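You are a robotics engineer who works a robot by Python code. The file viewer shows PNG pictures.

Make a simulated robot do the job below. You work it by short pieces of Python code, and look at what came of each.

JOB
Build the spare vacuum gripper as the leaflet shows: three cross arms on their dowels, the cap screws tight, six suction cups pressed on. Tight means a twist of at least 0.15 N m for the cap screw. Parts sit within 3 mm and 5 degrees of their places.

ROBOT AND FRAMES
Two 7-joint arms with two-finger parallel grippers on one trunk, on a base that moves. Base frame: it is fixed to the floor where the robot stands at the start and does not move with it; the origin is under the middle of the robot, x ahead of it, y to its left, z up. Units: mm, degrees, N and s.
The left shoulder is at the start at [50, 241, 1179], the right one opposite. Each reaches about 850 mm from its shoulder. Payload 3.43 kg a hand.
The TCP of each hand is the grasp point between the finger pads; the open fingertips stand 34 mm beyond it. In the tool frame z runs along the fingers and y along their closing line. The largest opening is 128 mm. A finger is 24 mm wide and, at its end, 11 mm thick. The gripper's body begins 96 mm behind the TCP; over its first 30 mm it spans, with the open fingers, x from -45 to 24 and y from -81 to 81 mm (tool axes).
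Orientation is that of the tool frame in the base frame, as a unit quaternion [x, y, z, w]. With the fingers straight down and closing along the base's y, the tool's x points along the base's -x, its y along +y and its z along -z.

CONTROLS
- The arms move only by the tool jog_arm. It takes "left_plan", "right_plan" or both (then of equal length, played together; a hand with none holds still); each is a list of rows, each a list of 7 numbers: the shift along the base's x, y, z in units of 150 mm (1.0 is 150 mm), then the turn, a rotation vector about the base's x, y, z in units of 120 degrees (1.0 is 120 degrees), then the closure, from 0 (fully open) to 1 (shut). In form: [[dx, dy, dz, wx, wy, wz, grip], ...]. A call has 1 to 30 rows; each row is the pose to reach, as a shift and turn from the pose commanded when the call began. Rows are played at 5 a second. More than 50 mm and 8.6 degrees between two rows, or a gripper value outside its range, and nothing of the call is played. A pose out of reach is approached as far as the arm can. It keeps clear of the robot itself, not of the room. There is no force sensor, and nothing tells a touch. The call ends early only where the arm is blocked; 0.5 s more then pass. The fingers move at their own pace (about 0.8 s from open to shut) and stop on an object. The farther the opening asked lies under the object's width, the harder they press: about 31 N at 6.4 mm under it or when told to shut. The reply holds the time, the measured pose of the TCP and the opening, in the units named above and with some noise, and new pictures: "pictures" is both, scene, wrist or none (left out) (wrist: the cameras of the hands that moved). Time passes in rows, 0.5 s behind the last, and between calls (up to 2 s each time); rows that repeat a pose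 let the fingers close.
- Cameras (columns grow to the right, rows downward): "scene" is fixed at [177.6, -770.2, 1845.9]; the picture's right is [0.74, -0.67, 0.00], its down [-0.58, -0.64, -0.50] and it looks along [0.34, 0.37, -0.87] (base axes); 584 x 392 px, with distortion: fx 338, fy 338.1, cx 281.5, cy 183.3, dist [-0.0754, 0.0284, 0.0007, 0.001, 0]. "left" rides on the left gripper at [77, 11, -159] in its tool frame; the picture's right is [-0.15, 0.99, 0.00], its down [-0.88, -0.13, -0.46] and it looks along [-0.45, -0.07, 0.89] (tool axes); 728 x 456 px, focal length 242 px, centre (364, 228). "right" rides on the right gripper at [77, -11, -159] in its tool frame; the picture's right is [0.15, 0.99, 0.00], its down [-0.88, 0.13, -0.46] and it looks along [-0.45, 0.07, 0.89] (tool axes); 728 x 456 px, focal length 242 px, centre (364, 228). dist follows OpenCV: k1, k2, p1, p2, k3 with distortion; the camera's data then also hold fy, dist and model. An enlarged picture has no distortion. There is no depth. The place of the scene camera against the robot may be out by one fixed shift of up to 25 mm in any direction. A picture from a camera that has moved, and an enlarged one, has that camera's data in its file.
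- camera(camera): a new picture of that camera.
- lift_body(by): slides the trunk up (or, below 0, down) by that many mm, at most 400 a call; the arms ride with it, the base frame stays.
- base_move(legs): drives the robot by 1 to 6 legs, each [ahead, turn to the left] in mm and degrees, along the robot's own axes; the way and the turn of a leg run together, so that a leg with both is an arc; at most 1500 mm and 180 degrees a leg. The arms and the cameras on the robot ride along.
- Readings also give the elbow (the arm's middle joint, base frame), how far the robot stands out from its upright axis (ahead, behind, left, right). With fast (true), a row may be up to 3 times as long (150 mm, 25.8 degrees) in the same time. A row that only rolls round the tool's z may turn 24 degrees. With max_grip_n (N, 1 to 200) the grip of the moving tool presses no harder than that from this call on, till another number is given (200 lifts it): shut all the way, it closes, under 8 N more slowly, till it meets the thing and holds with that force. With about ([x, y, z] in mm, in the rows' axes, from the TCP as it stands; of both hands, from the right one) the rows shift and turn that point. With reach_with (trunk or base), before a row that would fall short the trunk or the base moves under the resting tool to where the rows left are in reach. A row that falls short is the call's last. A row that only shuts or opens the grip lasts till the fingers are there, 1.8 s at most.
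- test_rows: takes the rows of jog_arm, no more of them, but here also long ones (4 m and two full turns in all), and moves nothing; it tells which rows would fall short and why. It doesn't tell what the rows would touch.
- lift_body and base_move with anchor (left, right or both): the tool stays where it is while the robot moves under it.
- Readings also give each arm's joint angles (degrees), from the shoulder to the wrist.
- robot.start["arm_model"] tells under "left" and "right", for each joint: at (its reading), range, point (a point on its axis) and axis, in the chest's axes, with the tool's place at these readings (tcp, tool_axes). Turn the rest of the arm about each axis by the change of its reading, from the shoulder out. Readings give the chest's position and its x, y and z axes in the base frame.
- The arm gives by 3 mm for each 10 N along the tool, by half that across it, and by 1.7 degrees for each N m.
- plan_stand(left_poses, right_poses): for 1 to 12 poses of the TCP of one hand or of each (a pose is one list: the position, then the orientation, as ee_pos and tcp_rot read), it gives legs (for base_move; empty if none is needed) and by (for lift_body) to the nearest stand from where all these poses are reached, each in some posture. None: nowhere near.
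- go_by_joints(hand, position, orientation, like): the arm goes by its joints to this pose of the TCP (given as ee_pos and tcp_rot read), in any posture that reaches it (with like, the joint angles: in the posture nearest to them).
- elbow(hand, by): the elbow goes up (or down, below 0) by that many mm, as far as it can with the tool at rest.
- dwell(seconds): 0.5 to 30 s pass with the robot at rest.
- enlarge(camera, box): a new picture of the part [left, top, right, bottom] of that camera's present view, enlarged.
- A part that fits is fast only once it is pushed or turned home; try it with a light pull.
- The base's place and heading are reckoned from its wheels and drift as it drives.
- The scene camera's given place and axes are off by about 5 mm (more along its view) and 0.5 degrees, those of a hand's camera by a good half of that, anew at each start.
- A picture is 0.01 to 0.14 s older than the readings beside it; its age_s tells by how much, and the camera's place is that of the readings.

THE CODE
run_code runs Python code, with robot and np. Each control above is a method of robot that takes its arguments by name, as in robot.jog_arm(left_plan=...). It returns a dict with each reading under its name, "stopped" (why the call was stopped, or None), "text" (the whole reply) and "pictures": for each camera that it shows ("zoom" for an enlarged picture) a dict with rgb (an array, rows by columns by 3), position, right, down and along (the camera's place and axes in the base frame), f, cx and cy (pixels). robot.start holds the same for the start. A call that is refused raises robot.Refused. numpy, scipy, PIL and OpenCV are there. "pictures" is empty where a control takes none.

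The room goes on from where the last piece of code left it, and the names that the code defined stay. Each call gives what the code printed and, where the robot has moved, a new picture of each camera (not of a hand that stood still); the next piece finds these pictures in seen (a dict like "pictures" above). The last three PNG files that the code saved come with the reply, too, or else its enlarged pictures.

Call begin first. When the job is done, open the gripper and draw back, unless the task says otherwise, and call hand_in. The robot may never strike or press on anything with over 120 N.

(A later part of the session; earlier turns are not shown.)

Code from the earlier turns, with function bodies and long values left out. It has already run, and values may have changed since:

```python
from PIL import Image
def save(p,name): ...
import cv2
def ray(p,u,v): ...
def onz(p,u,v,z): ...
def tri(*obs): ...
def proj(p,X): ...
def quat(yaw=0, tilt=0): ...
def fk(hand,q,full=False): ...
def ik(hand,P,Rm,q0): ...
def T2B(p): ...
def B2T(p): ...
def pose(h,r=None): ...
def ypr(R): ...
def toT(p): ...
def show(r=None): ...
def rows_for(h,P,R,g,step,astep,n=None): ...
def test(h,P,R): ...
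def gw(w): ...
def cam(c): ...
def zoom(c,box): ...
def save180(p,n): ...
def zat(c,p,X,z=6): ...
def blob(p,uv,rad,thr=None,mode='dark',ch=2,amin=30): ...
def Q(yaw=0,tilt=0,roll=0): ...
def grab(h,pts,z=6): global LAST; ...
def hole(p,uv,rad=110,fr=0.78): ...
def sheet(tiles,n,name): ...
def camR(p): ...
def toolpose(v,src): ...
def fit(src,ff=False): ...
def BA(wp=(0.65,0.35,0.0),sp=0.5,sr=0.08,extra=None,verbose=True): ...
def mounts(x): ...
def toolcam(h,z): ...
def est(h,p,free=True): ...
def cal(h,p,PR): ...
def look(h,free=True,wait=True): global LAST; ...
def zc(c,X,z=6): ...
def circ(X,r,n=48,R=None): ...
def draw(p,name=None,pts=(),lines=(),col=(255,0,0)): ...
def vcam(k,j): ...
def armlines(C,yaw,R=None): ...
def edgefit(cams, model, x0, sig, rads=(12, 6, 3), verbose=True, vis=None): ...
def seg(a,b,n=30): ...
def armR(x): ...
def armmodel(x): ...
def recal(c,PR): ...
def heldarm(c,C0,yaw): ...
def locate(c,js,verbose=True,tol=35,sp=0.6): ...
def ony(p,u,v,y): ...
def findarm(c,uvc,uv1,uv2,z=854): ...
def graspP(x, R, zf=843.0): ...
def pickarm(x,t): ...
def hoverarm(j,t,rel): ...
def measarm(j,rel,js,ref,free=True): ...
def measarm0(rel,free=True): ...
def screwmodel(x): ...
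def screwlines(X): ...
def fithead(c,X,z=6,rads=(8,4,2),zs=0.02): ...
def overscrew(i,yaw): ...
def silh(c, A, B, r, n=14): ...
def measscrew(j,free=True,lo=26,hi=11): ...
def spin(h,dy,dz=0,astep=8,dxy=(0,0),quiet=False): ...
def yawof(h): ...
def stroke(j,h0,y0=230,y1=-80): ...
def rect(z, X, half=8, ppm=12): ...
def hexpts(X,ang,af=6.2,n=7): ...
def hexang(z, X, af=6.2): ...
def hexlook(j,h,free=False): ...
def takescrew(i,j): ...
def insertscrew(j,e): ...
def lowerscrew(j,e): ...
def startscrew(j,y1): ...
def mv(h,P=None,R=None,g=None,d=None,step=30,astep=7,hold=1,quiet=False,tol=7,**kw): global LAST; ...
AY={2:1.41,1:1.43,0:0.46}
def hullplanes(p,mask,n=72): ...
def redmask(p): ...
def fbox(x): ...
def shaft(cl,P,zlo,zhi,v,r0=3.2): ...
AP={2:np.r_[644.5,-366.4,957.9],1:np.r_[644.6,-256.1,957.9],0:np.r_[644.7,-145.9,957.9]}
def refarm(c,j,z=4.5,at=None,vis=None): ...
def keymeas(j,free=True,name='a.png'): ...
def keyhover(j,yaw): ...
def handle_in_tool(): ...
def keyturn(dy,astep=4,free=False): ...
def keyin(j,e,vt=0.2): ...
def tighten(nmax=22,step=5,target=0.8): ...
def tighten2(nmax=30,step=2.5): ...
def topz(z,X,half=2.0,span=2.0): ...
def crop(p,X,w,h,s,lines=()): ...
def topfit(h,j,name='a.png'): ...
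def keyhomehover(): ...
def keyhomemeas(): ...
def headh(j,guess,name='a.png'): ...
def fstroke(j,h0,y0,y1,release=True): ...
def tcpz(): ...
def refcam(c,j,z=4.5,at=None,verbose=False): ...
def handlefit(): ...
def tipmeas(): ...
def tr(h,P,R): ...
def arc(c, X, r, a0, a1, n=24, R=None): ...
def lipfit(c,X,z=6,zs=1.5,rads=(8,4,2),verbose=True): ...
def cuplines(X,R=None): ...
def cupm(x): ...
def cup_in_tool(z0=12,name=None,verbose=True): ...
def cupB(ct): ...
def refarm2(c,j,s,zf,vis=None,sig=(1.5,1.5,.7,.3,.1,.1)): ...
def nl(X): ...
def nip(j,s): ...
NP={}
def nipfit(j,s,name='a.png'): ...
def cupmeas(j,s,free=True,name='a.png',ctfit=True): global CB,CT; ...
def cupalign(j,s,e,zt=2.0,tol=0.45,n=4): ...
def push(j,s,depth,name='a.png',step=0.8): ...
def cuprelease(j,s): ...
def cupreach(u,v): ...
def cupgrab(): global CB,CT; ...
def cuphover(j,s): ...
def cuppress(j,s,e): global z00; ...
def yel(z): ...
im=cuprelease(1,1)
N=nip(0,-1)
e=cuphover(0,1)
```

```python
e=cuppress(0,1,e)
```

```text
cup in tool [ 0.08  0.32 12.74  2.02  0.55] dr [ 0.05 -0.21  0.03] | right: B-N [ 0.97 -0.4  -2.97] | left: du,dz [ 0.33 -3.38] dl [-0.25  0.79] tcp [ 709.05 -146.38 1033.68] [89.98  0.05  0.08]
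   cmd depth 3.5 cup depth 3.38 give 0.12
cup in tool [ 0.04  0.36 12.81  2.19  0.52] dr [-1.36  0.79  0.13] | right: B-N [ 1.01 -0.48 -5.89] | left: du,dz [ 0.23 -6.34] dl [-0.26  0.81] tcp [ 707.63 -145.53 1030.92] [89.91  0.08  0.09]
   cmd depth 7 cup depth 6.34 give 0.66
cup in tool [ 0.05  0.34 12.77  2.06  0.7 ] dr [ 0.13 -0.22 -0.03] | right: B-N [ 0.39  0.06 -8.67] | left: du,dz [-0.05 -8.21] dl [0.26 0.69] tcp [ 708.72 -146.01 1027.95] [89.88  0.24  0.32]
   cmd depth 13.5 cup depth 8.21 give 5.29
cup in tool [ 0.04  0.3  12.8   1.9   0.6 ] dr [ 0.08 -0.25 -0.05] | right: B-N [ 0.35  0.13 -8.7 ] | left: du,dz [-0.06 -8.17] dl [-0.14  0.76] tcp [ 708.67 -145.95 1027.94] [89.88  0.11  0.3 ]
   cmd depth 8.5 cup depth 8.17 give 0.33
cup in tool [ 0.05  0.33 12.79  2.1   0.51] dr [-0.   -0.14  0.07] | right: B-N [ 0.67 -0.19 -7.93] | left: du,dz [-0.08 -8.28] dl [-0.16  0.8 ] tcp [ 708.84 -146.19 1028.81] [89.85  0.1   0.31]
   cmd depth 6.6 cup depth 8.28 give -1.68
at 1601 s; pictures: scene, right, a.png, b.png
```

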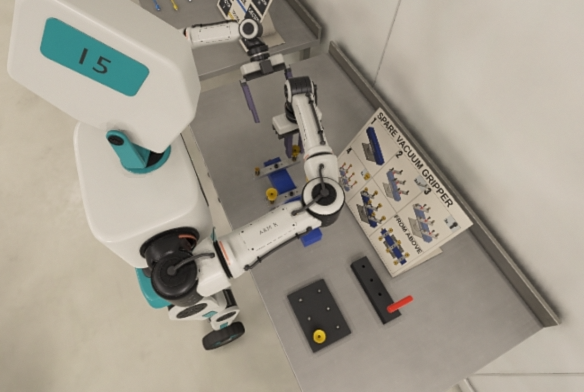

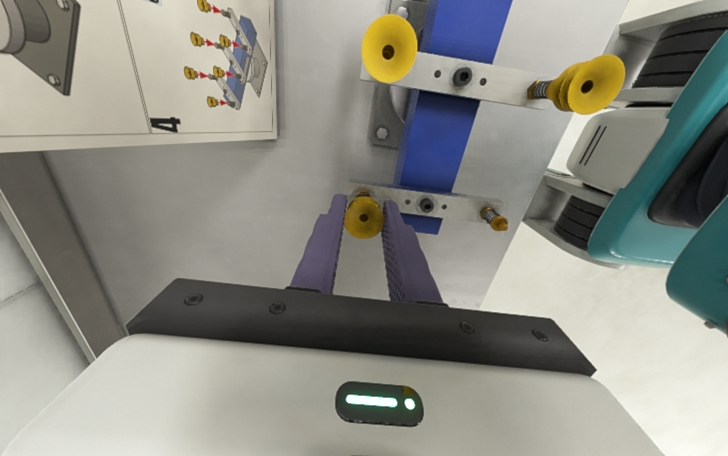

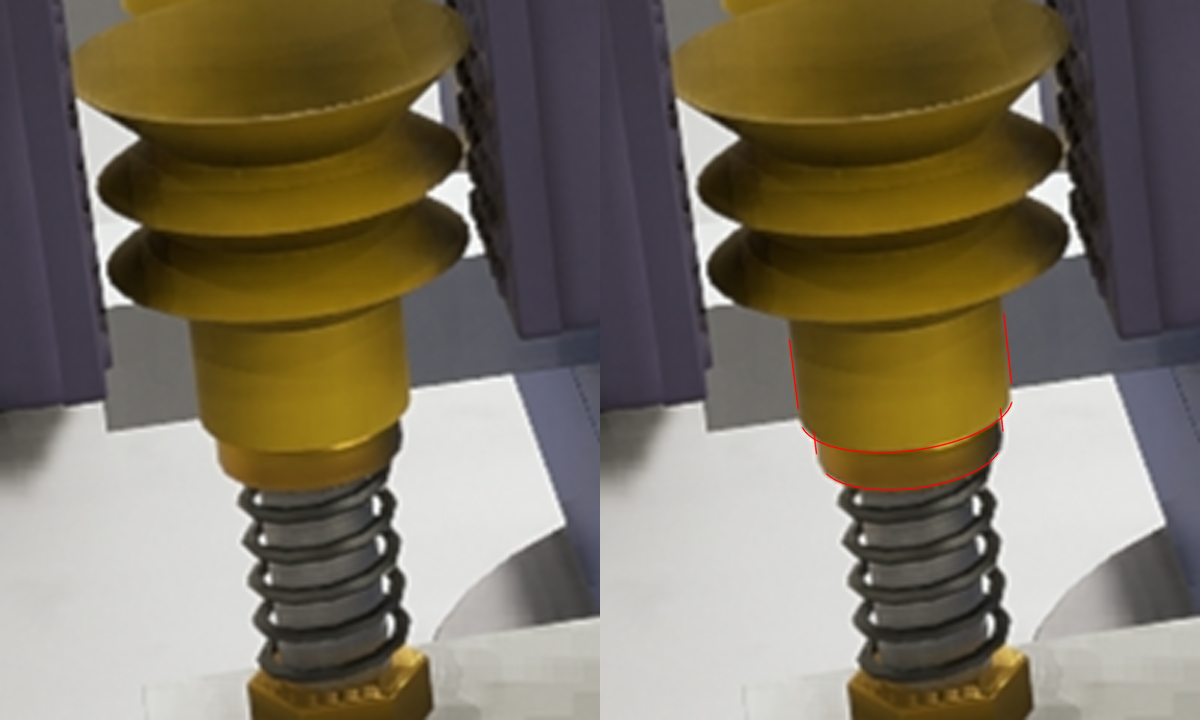

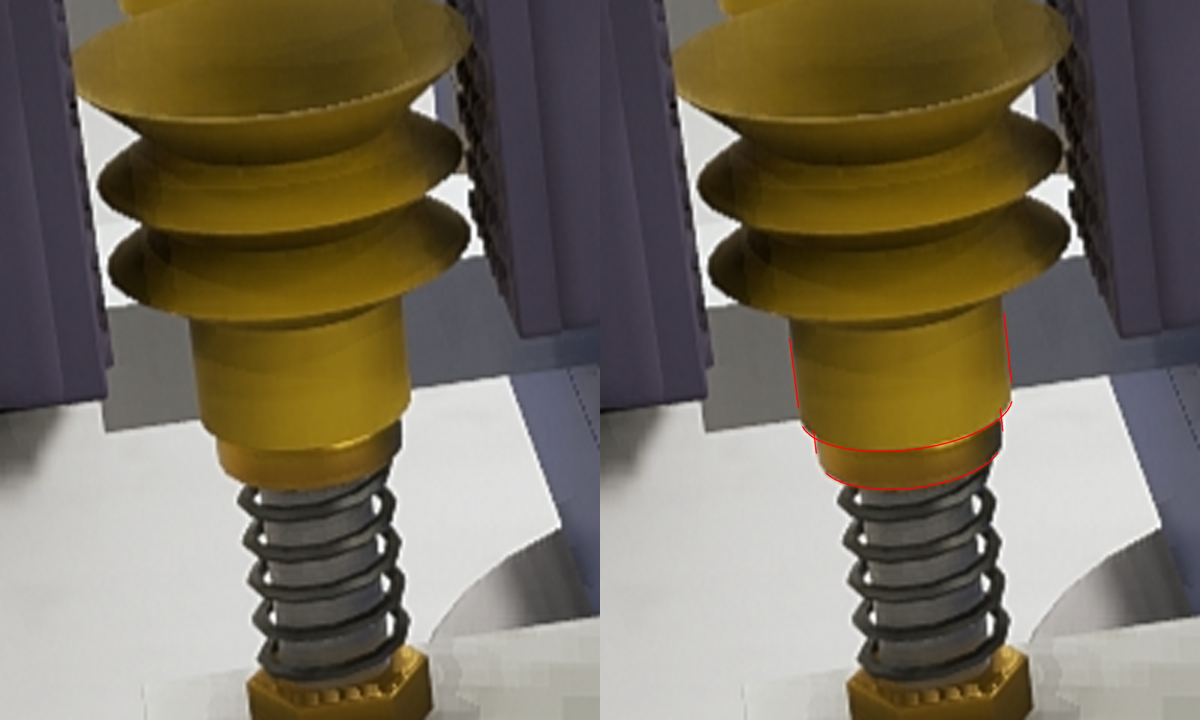

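```python
im=cuprelease(0,1);Image.fromarray(im).save('a.png')
ct=cupreach(544.6,-642.0);print(cupgrab())
```

```text
fit [ 544.66 -640.94  881.58] n 74 med px 0.06
right [ 545.28 -638.74  894.1 ] [89.81 -0.19  0.13] err [-0.02  1.94  1.1 ] w 44.6 q [ 69.  96. -92. 126.  78. -71. -58.]
fit [ 2.33  0.86 10.78 -0.04 -0.02] n 141 med px 0.06
fit [ 0.45 -0.18 12.23 -0.03 -0.16] n 141 med px 0.1
right [ 543.92 -639.72  894.3 ] [89.81 -0.09  0.07] err [-0.7   2.84  1.3 ] w 30.1 q [ 69.  97. -91. 126.  78. -70. -59.]
fit [ 0.19  0.27 12.53  0.39  0.27] n 140 med px 0.2
[ 0.19  0.27 12.53  0.39  0.27]
at 1622 s; pictures: scene, right, a.png, b.png
```

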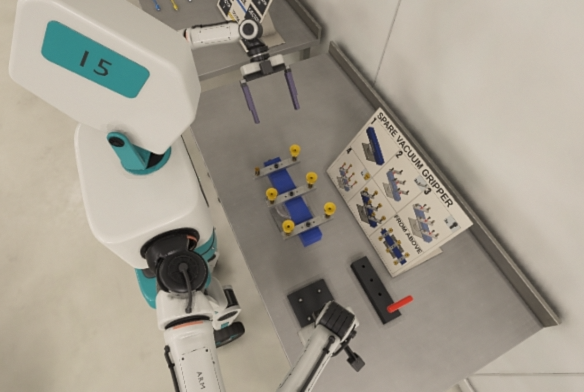

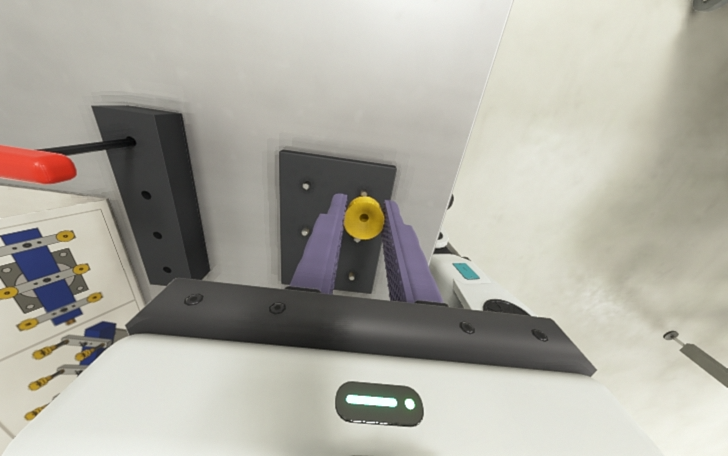

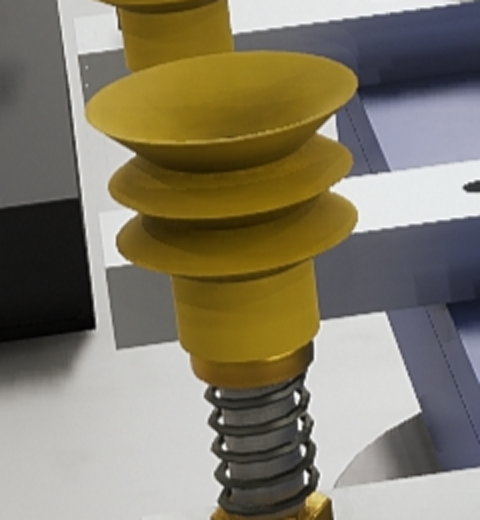

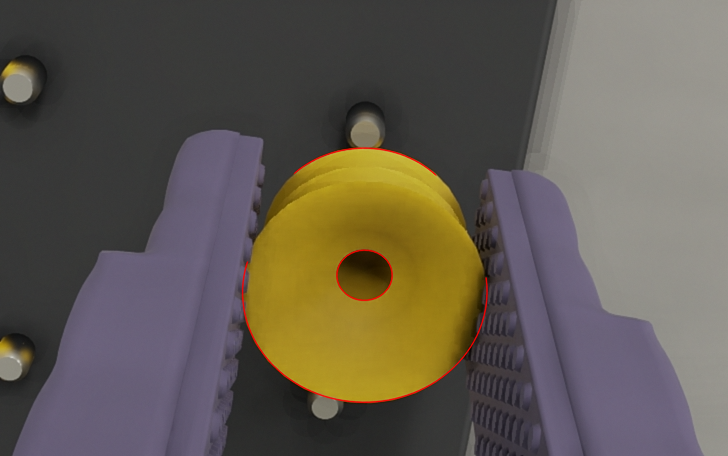

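```python
DL=[0.5,0.3]
e=cuphover(0,-1);print(e)
```

```text
left [ 581.      4.38 1061.3 ] [-90.16  44.89   0.1 ] err [ 0.4   0.76 -0.7 ] w 127.7 q [ 50.  90. -50. 127. 129. -65. -62.]
right [ 577.92 -144.1  1081.2 ] [89.81 -0.09  0.07] err [-2.75  1.94 -0.23] w 30.1 q [ 98.   0. -81. 100. 100. -98.  11.]
fit [ 644.77 -145.54  958.71    0.07    0.     -0.  ] n 137 med px 0.25
fit [ 580.69 -146.3 ] n 72 med px 0.27
dr [0.17 0.66 0.81] nipple - nominal [ 0.09 -0.02  0.  ]
cup in tool [-0.    0.26 13.03 -0.06  0.  ] dr [-0.29 -0.08 -0.01] | right: B-N [-1.39  1.24 14.57] | left: du,dz [-1.26 14.53] dl [0.02 0.96] tcp [ 579.3  -145.1  1051.49] [89.9  -0.05 -0.01]
cup in tool [-0.03  0.27 13.07 -0.03  0.06] dr [-0.04 -0.08  0.04] | right: B-N [ 0.05 -0.04  4.57] | left: du,dz [0.15 4.28] dl [0.03 0.97] tcp [ 581.   -146.35 1041.57] [89.89 -0.09  0.02]
cup in tool [-0.03  0.27 13.07 -0.08  0.05] dr [ 0.   -0.4  -0.01] | right: B-N [0.11 0.1  2.19] | left: du,dz [0.18 2.27] dl [0.02 0.96] tcp [ 581.11 -146.54 1039.14] [89.88 -0.08 -0.02]
[0.18 0.1  2.27]
at 1634 s; pictures: scene, right, left, b.png, a.png
```

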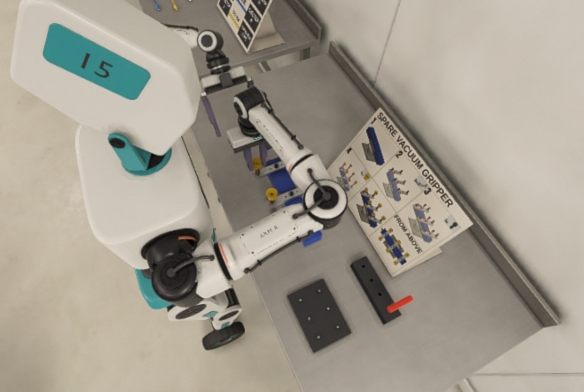

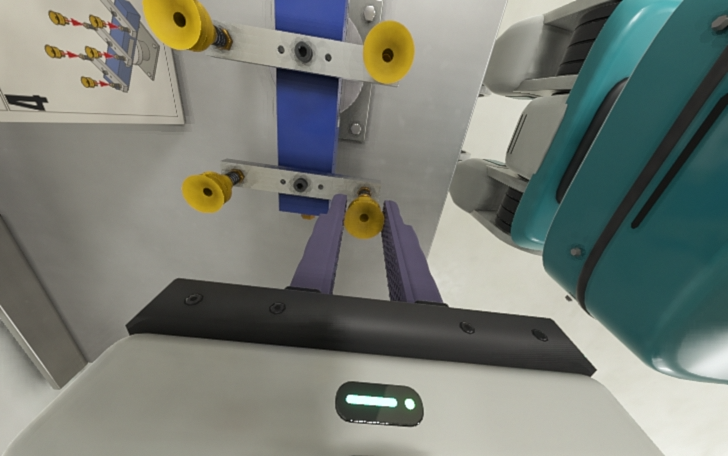

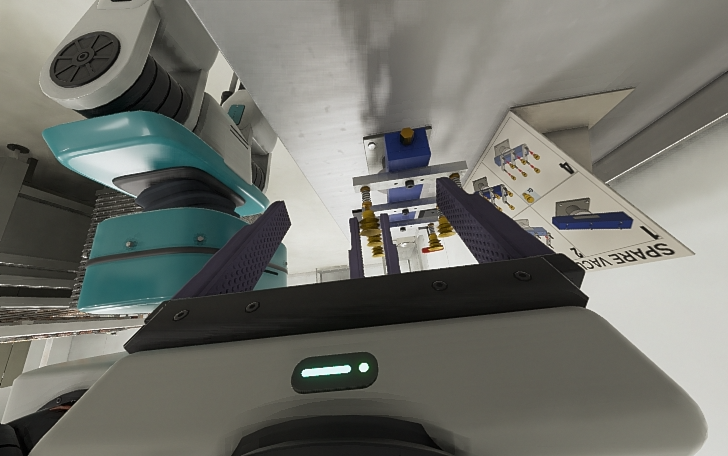

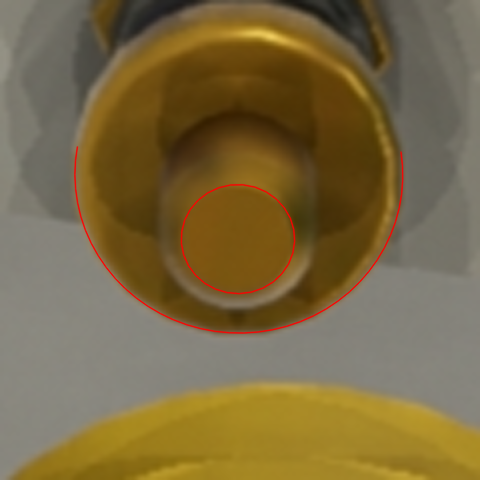

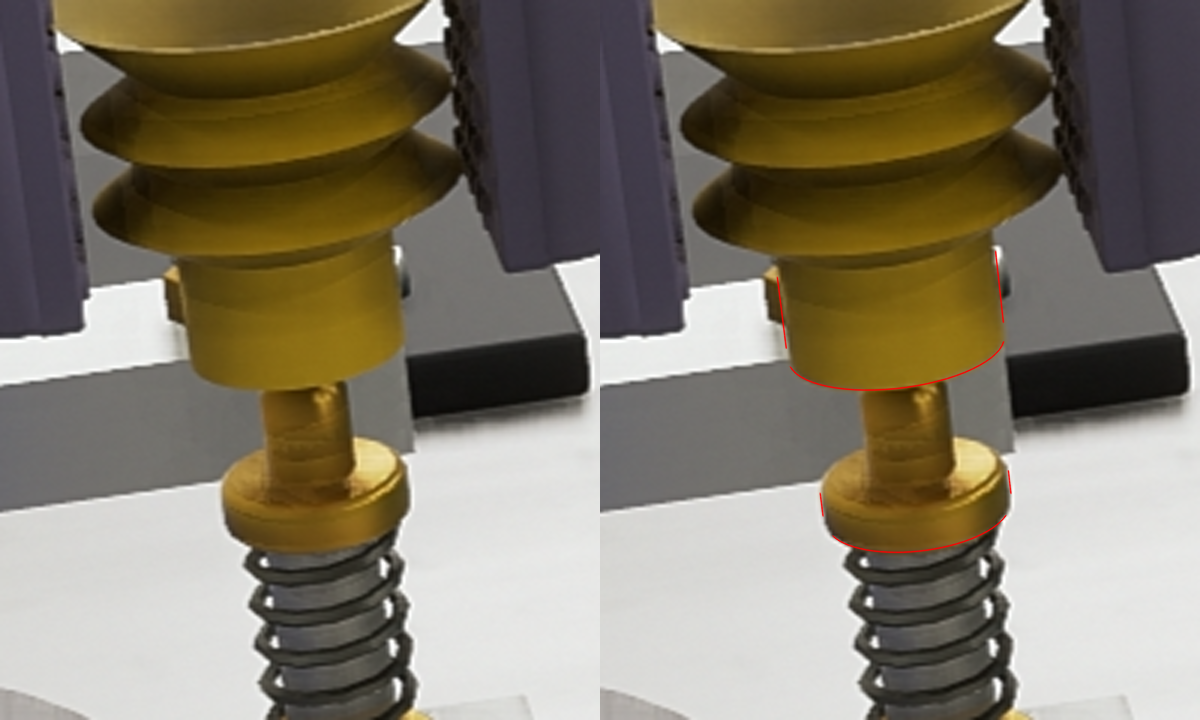

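```python
e=cuppress(0,-1,e)
```

```text
cup in tool [-0.03  0.27 13.03 -0.06  0.25] dr [-1.11  0.7   0.08] | right: B-N [ 0.51 -0.38 -3.44] | left: du,dz [ 0.43 -3.67] dl [0.1  0.94] tcp [ 580.47 -145.86 1033.56] [89.91 -0.02  0.1 ]
   cmd depth 3.5 cup depth 3.67 give -0.17
cup in tool [-0.06  0.28 13.1  -0.02  0.09] dr [0.16 1.64 0.07] | right: B-N [ 0.42 -0.37 -5.95] | left: du,dz [ 0.31 -6.22] dl [0.04 0.93] tcp [ 581.58 -144.98 1031.12] [89.9  -0.08  0.02]
   cmd depth 7 cup depth 6.22 give 0.78
cup in tool [-0.08  0.34 13.11  0.34  0.34] dr [-0.19  1.63  0.13] | right: B-N [ 0.11 -0.1  -8.  ] | left: du,dz [-0.   -8.22] dl [0.17 0.97] tcp [ 580.53 -144.76 1029.15] [89.86  0.12 -0.33]
   cmd depth 13.5 cup depth 8.22 give 5.28
cup in tool [-0.07  0.37 13.1   0.56  0.2 ] dr [-0.24  1.65  0.09] | right: B-N [ 0.22 -0.08 -7.94] | left: du,dz [-0.01 -8.2 ] dl [0.22 1.24] tcp [ 580.6  -144.76 1029.15] [89.86  0.07 -0.21]
   cmd depth 8.5 cup depth 8.2 give 0.3
cup in tool [-0.16  0.37 13.2   0.52  0.33] dr [0.03 1.49 0.11] | right: B-N [ 0.22 -0.12 -8.2 ] | left: du,dz [-0.02 -8.24] dl [0.22 1.29] tcp [ 580.85 -144.93 1029.01] [89.89  0.04 -0.24]
   cmd depth 6.6 cup depth 8.24 give -1.64
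at 1645 s; pictures: scene, right, a.png, b.png
```

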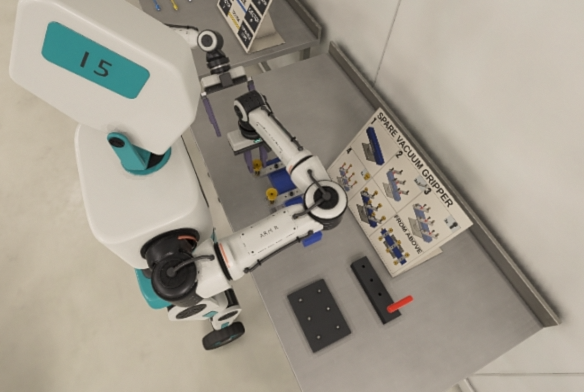

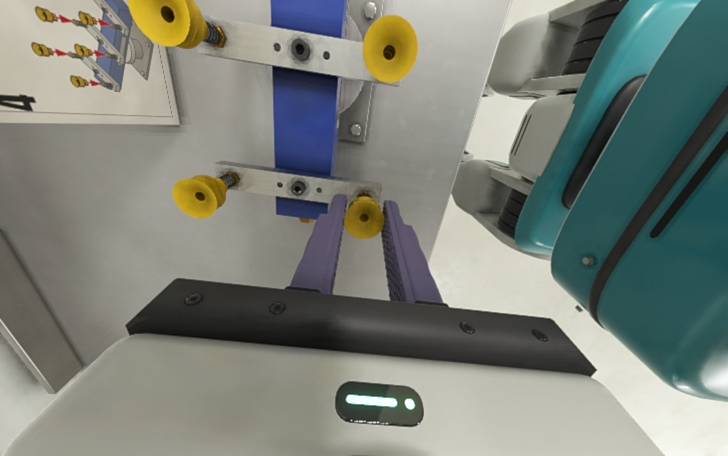

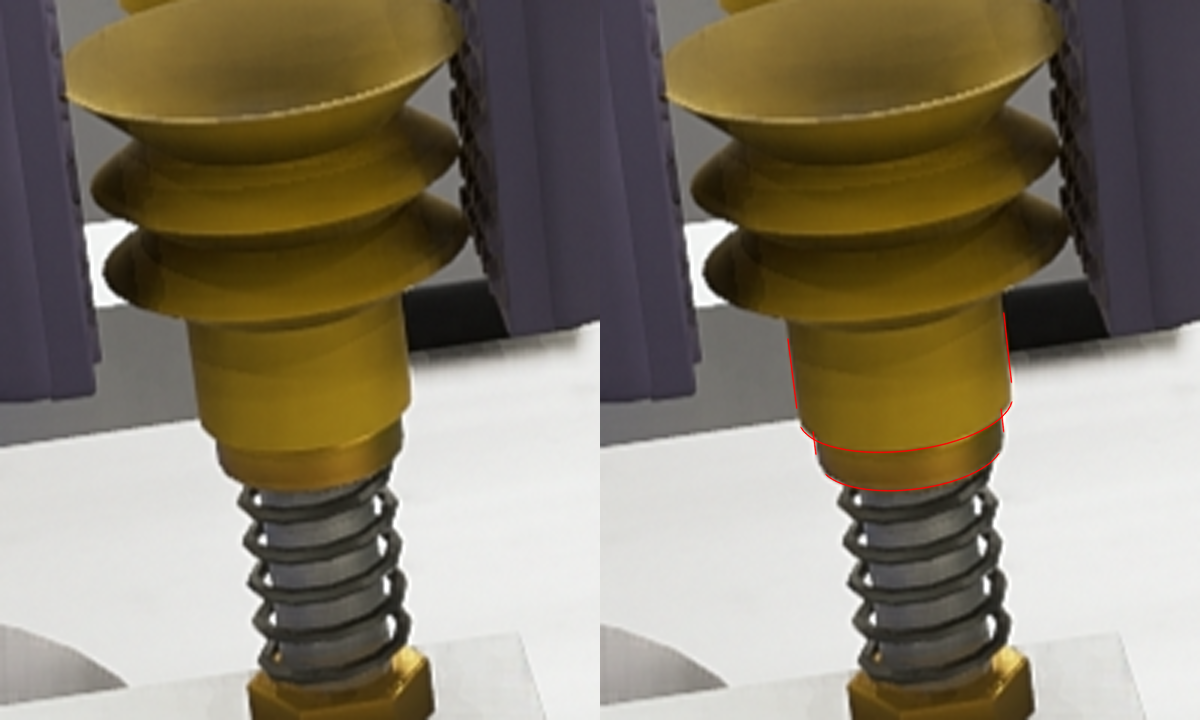

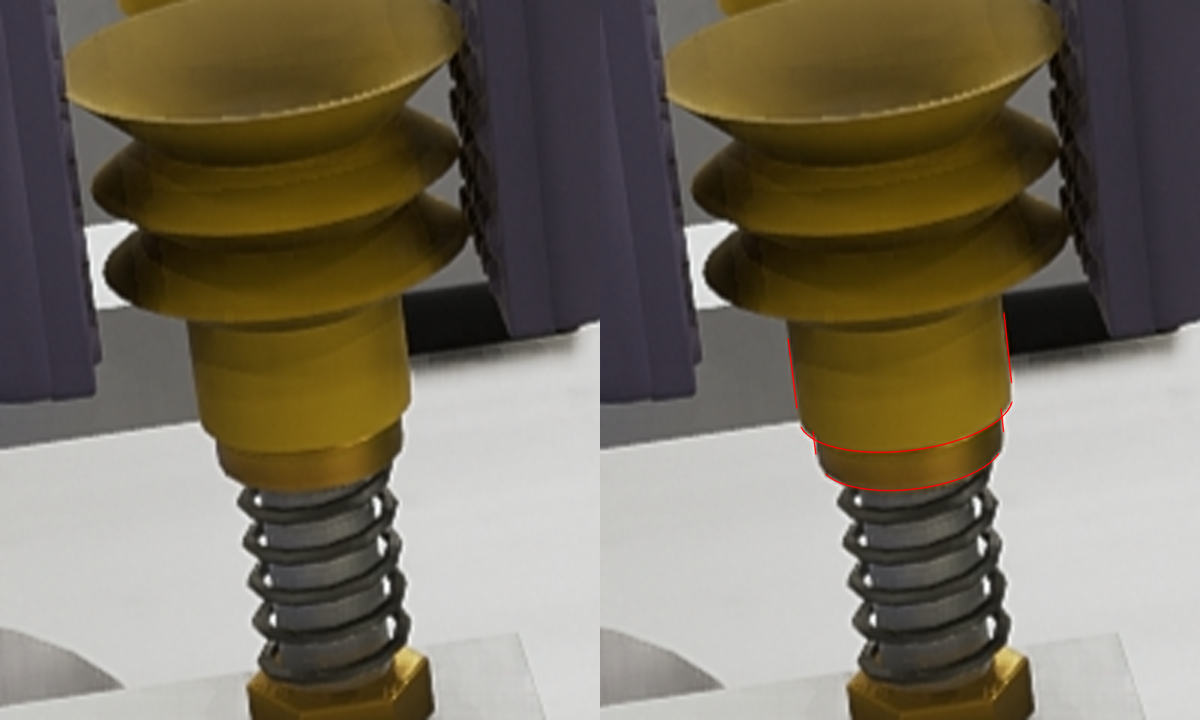

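```python
im=cuprelease(0,-1)
mv('right',d=[0,0,30],g=gw(110),quiet=True)
mv('left',[645,20,1075],Q(-90,45),quiet=True)
mv('right',[690,-256,1130],Q(0),g=0)
cr=look('right');cl=look('left',wait=False)
zr=zc(cr,[645,-256,985],2.0);save180(zr,'a.png')
zl=zc(cl,[645,-240,985],4.5);save180(zl,'b.png')
for j in range(3):
    zz=zc(cr,AP[j],4)
    x=edgefit([zz],lambda x:armmodel(x)[1:],np.r_[AP[j],AY[j],0,0],np.array([1.5,1.5,.7,1,.1,.1]),rads=(8,4,2),vis=lambda ci,mi,X:np.abs(X[:,0]-645)<42)
    for s in (-1,1):
        y,_=lipfit(cr,NP[j,s]+[0,0,22],zs=2,verbose=False,rads=(6,3,2));print('  cup',j,s,'lip - nominal',y-NP[j,s]-[0,0,22]-(x[:3]-AP[j]))
```

```text
right [ 690.49 -253.41 1130.9 ] [-0.1   0.02 -0.11] err [0.49 2.59 0.9 ] w 128.0 q [ 105.   18.  -84.   92.  105. -100.   76.]
fit [ 643.23 -144.94  957.92    0.13   -0.      0.  ] n 96 med px 0.28
  cup 0 -1 lip - nominal [ 1.11 -2.86  4.04]
  cup 0 1 lip - nominal [-0.02 -0.61  1.11]
fit [ 644.13 -255.27  957.9     0.24   -0.      0.  ] n 96 med px 0.31
  cup 1 -1 lip - nominal [-0.28  0.06 -1.03]
  cup 1 1 lip - nominal [ 0.21 -0.04 -0.43]
fit [ 644.58 -365.59  957.88    0.1    -0.     -0.  ] n 98 med px 0.25
  cup 2 -1 lip - nominal [ 0.01 -0.27 -0.68]
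  cup 2 1 lip - nominal [ 0.2  -0.34 -0.25]
at 1656 s; pictures: scene, right, left, a.png, b.png
```

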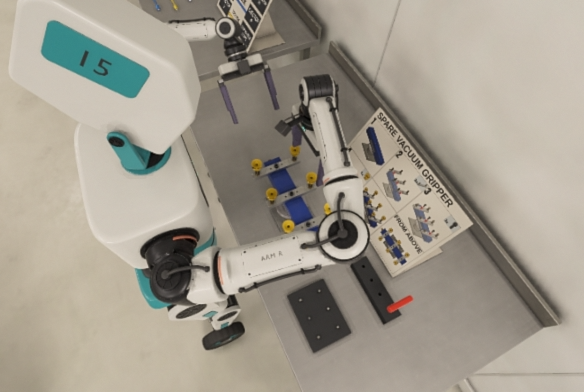

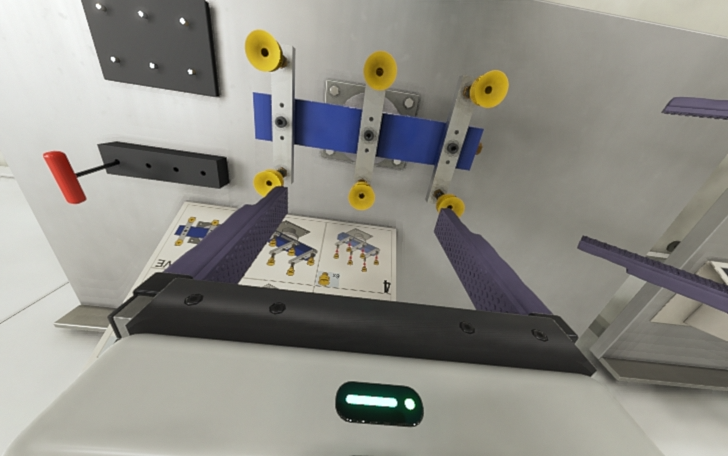

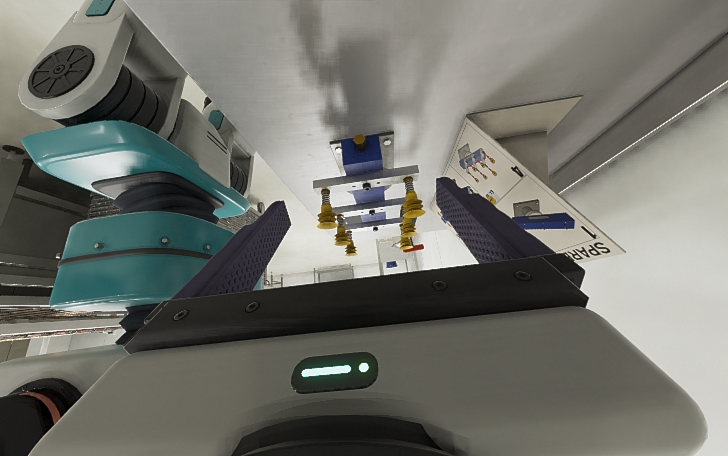

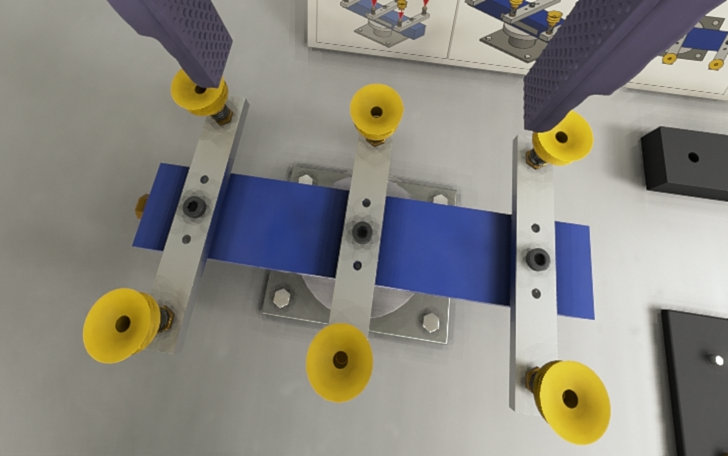

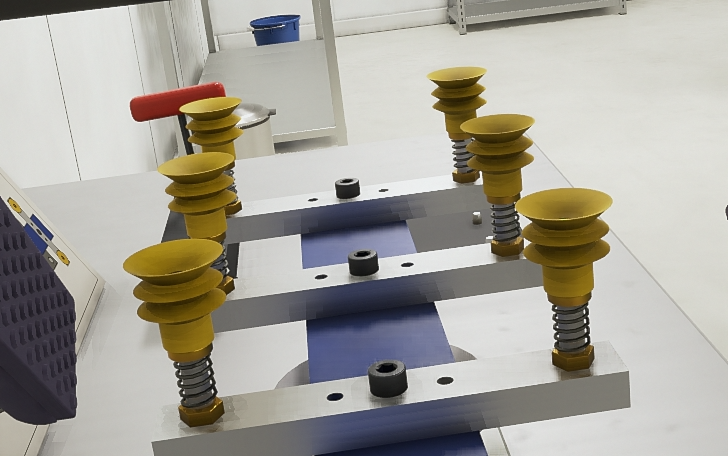

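```python
mv('right',[640,-365,1130],Q(0,25),quiet=True)
cr=look('right');cl=look('left',wait=False)
tiles=[]
for s in (1,-1):
    for j in range(3):
        zl=zc(cl,NP[j,s]+[0,0,2],6);d=np.linalg.norm(cl['position']-NP[j,s]);w=int(80000/d)
        t=crop(zl,NP[j,s]+[0,0,0],w,w,2);tiles.append(cv2.resize(t,(400,400))[::-1,::-1])
        y=edgefit([zl],lambda y:[arc(zl,[y[0],NP[j,s][1],y[1]],16,-100,100,40),arc(zl,[y[0],NP[j,s][1],y[1]-16.6],14.45,-100,100,40)],np.array([NP[j,s][0],NP[j,s][2]+22.5]),np.array([2,2.]),rads=(7,4,2),verbose=False)
        print(j,s,'lip u,z - nominal',(y-NP[j,s][[0,2]]-[0,22]).round(2))
sheet(tiles,3,'a.png')
save180(zc(cr,[880,-365,940],1.6),'b.png')
```

```text
0 1 lip u,z - nominal [1.02 0.2 ]
1 1 lip u,z - nominal [1.83 0.33]
2 1 lip u,z - nominal [2.73 0.48]
0 -1 lip u,z - nominal [0.81 0.57]
1 -1 lip u,z - nominal [1.95 0.64]
2 -1 lip u,z - nominal [2.75 0.69]
at 1658 s; pictures: scene, right, a.png, b.png
```

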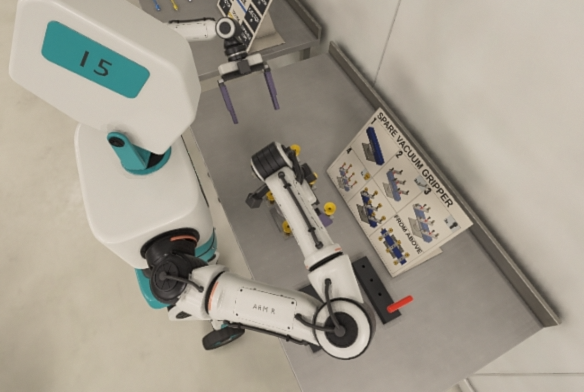

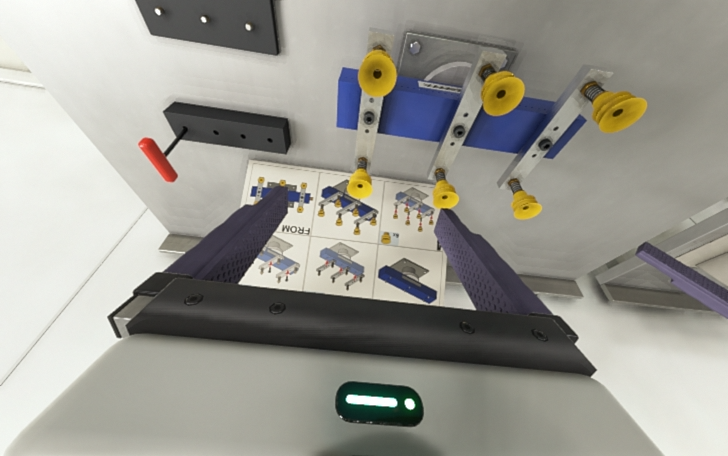

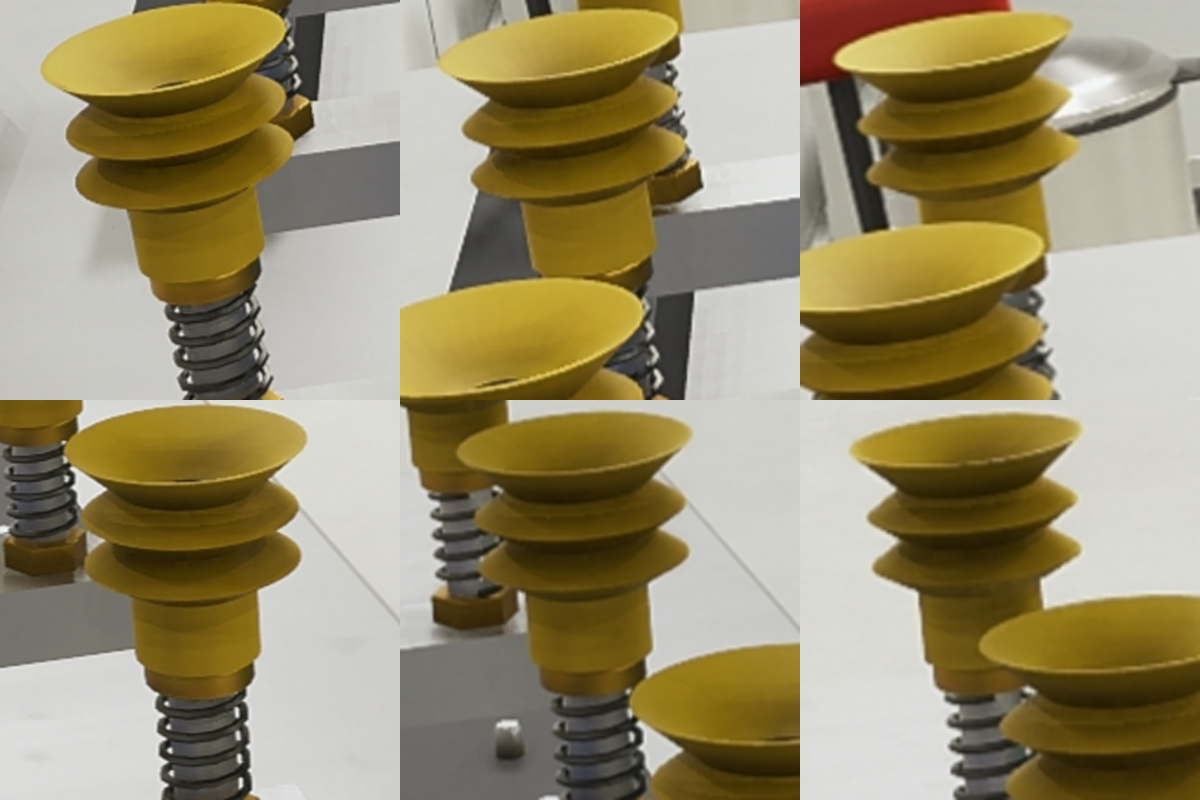

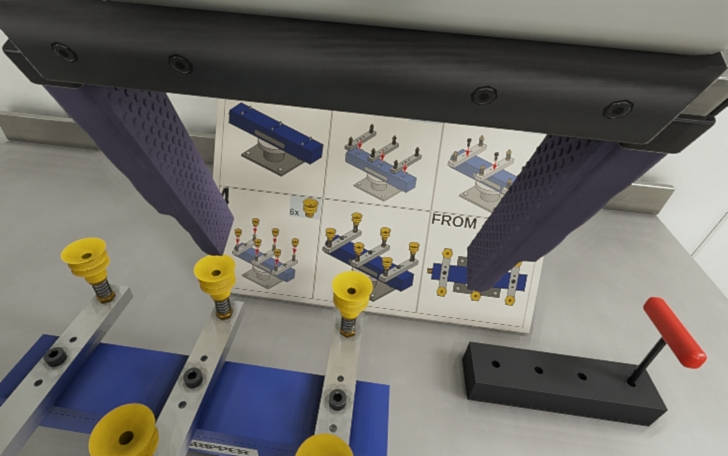

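```python
mv('right',[560,-600,1170],Q(0,10),g=0)
mv('left',[590,130,1160],Q(-70,30),g=0)
robot.dwell(seconds=2)
z=robot.enlarge(camera='scene',box=[220,120,460,370])['pictures']['zoom'];Image.fromarray(np.asarray(z['rgb']).astype('uint8')).save('a.png')
```

```text
right [ 559.33 -597.91 1170.5 ] [ 0.06 10.09  0.1 ] err [-0.67  2.09  0.5 ] w 128.0 q [ 112.   89.  -72.  127.  110. -113.   42.]
left [ 589.35  128.5  1158.4 ] [-70.27  29.84  -0.07] err [-0.65 -1.5  -1.6 ] w 127.7 q [ 63.  99. -39. 118. 127. -88. -44.]
at 1664 s; pictures: scene, right, left, a.png
```

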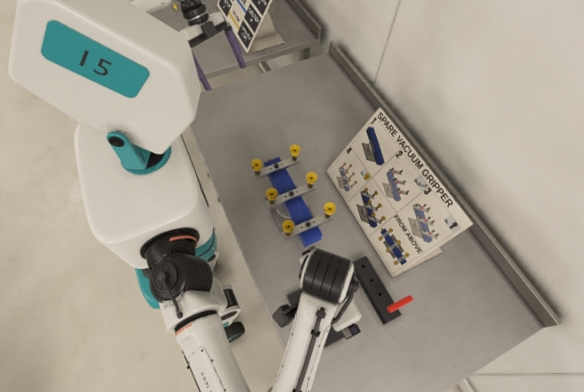

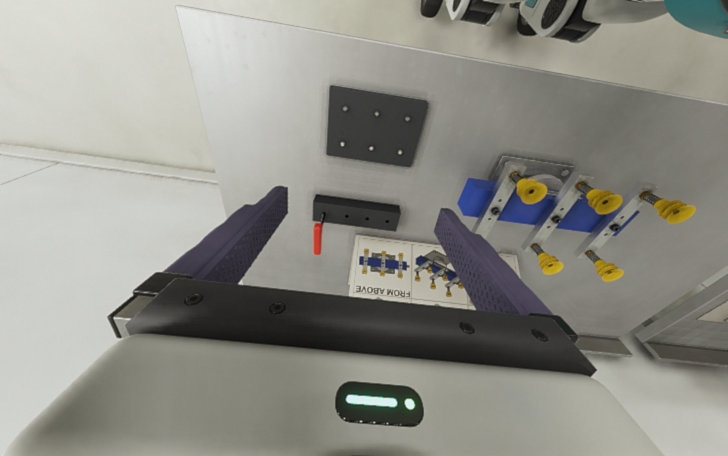

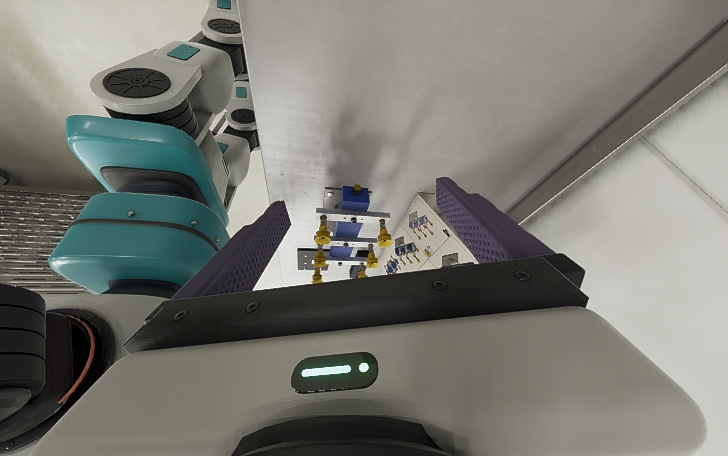

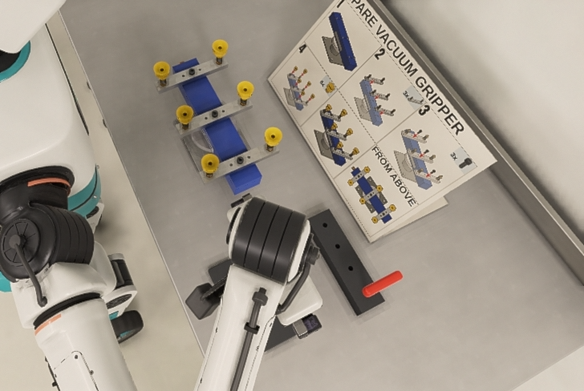

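Request:
hand_in()

```text
Handed in.
```

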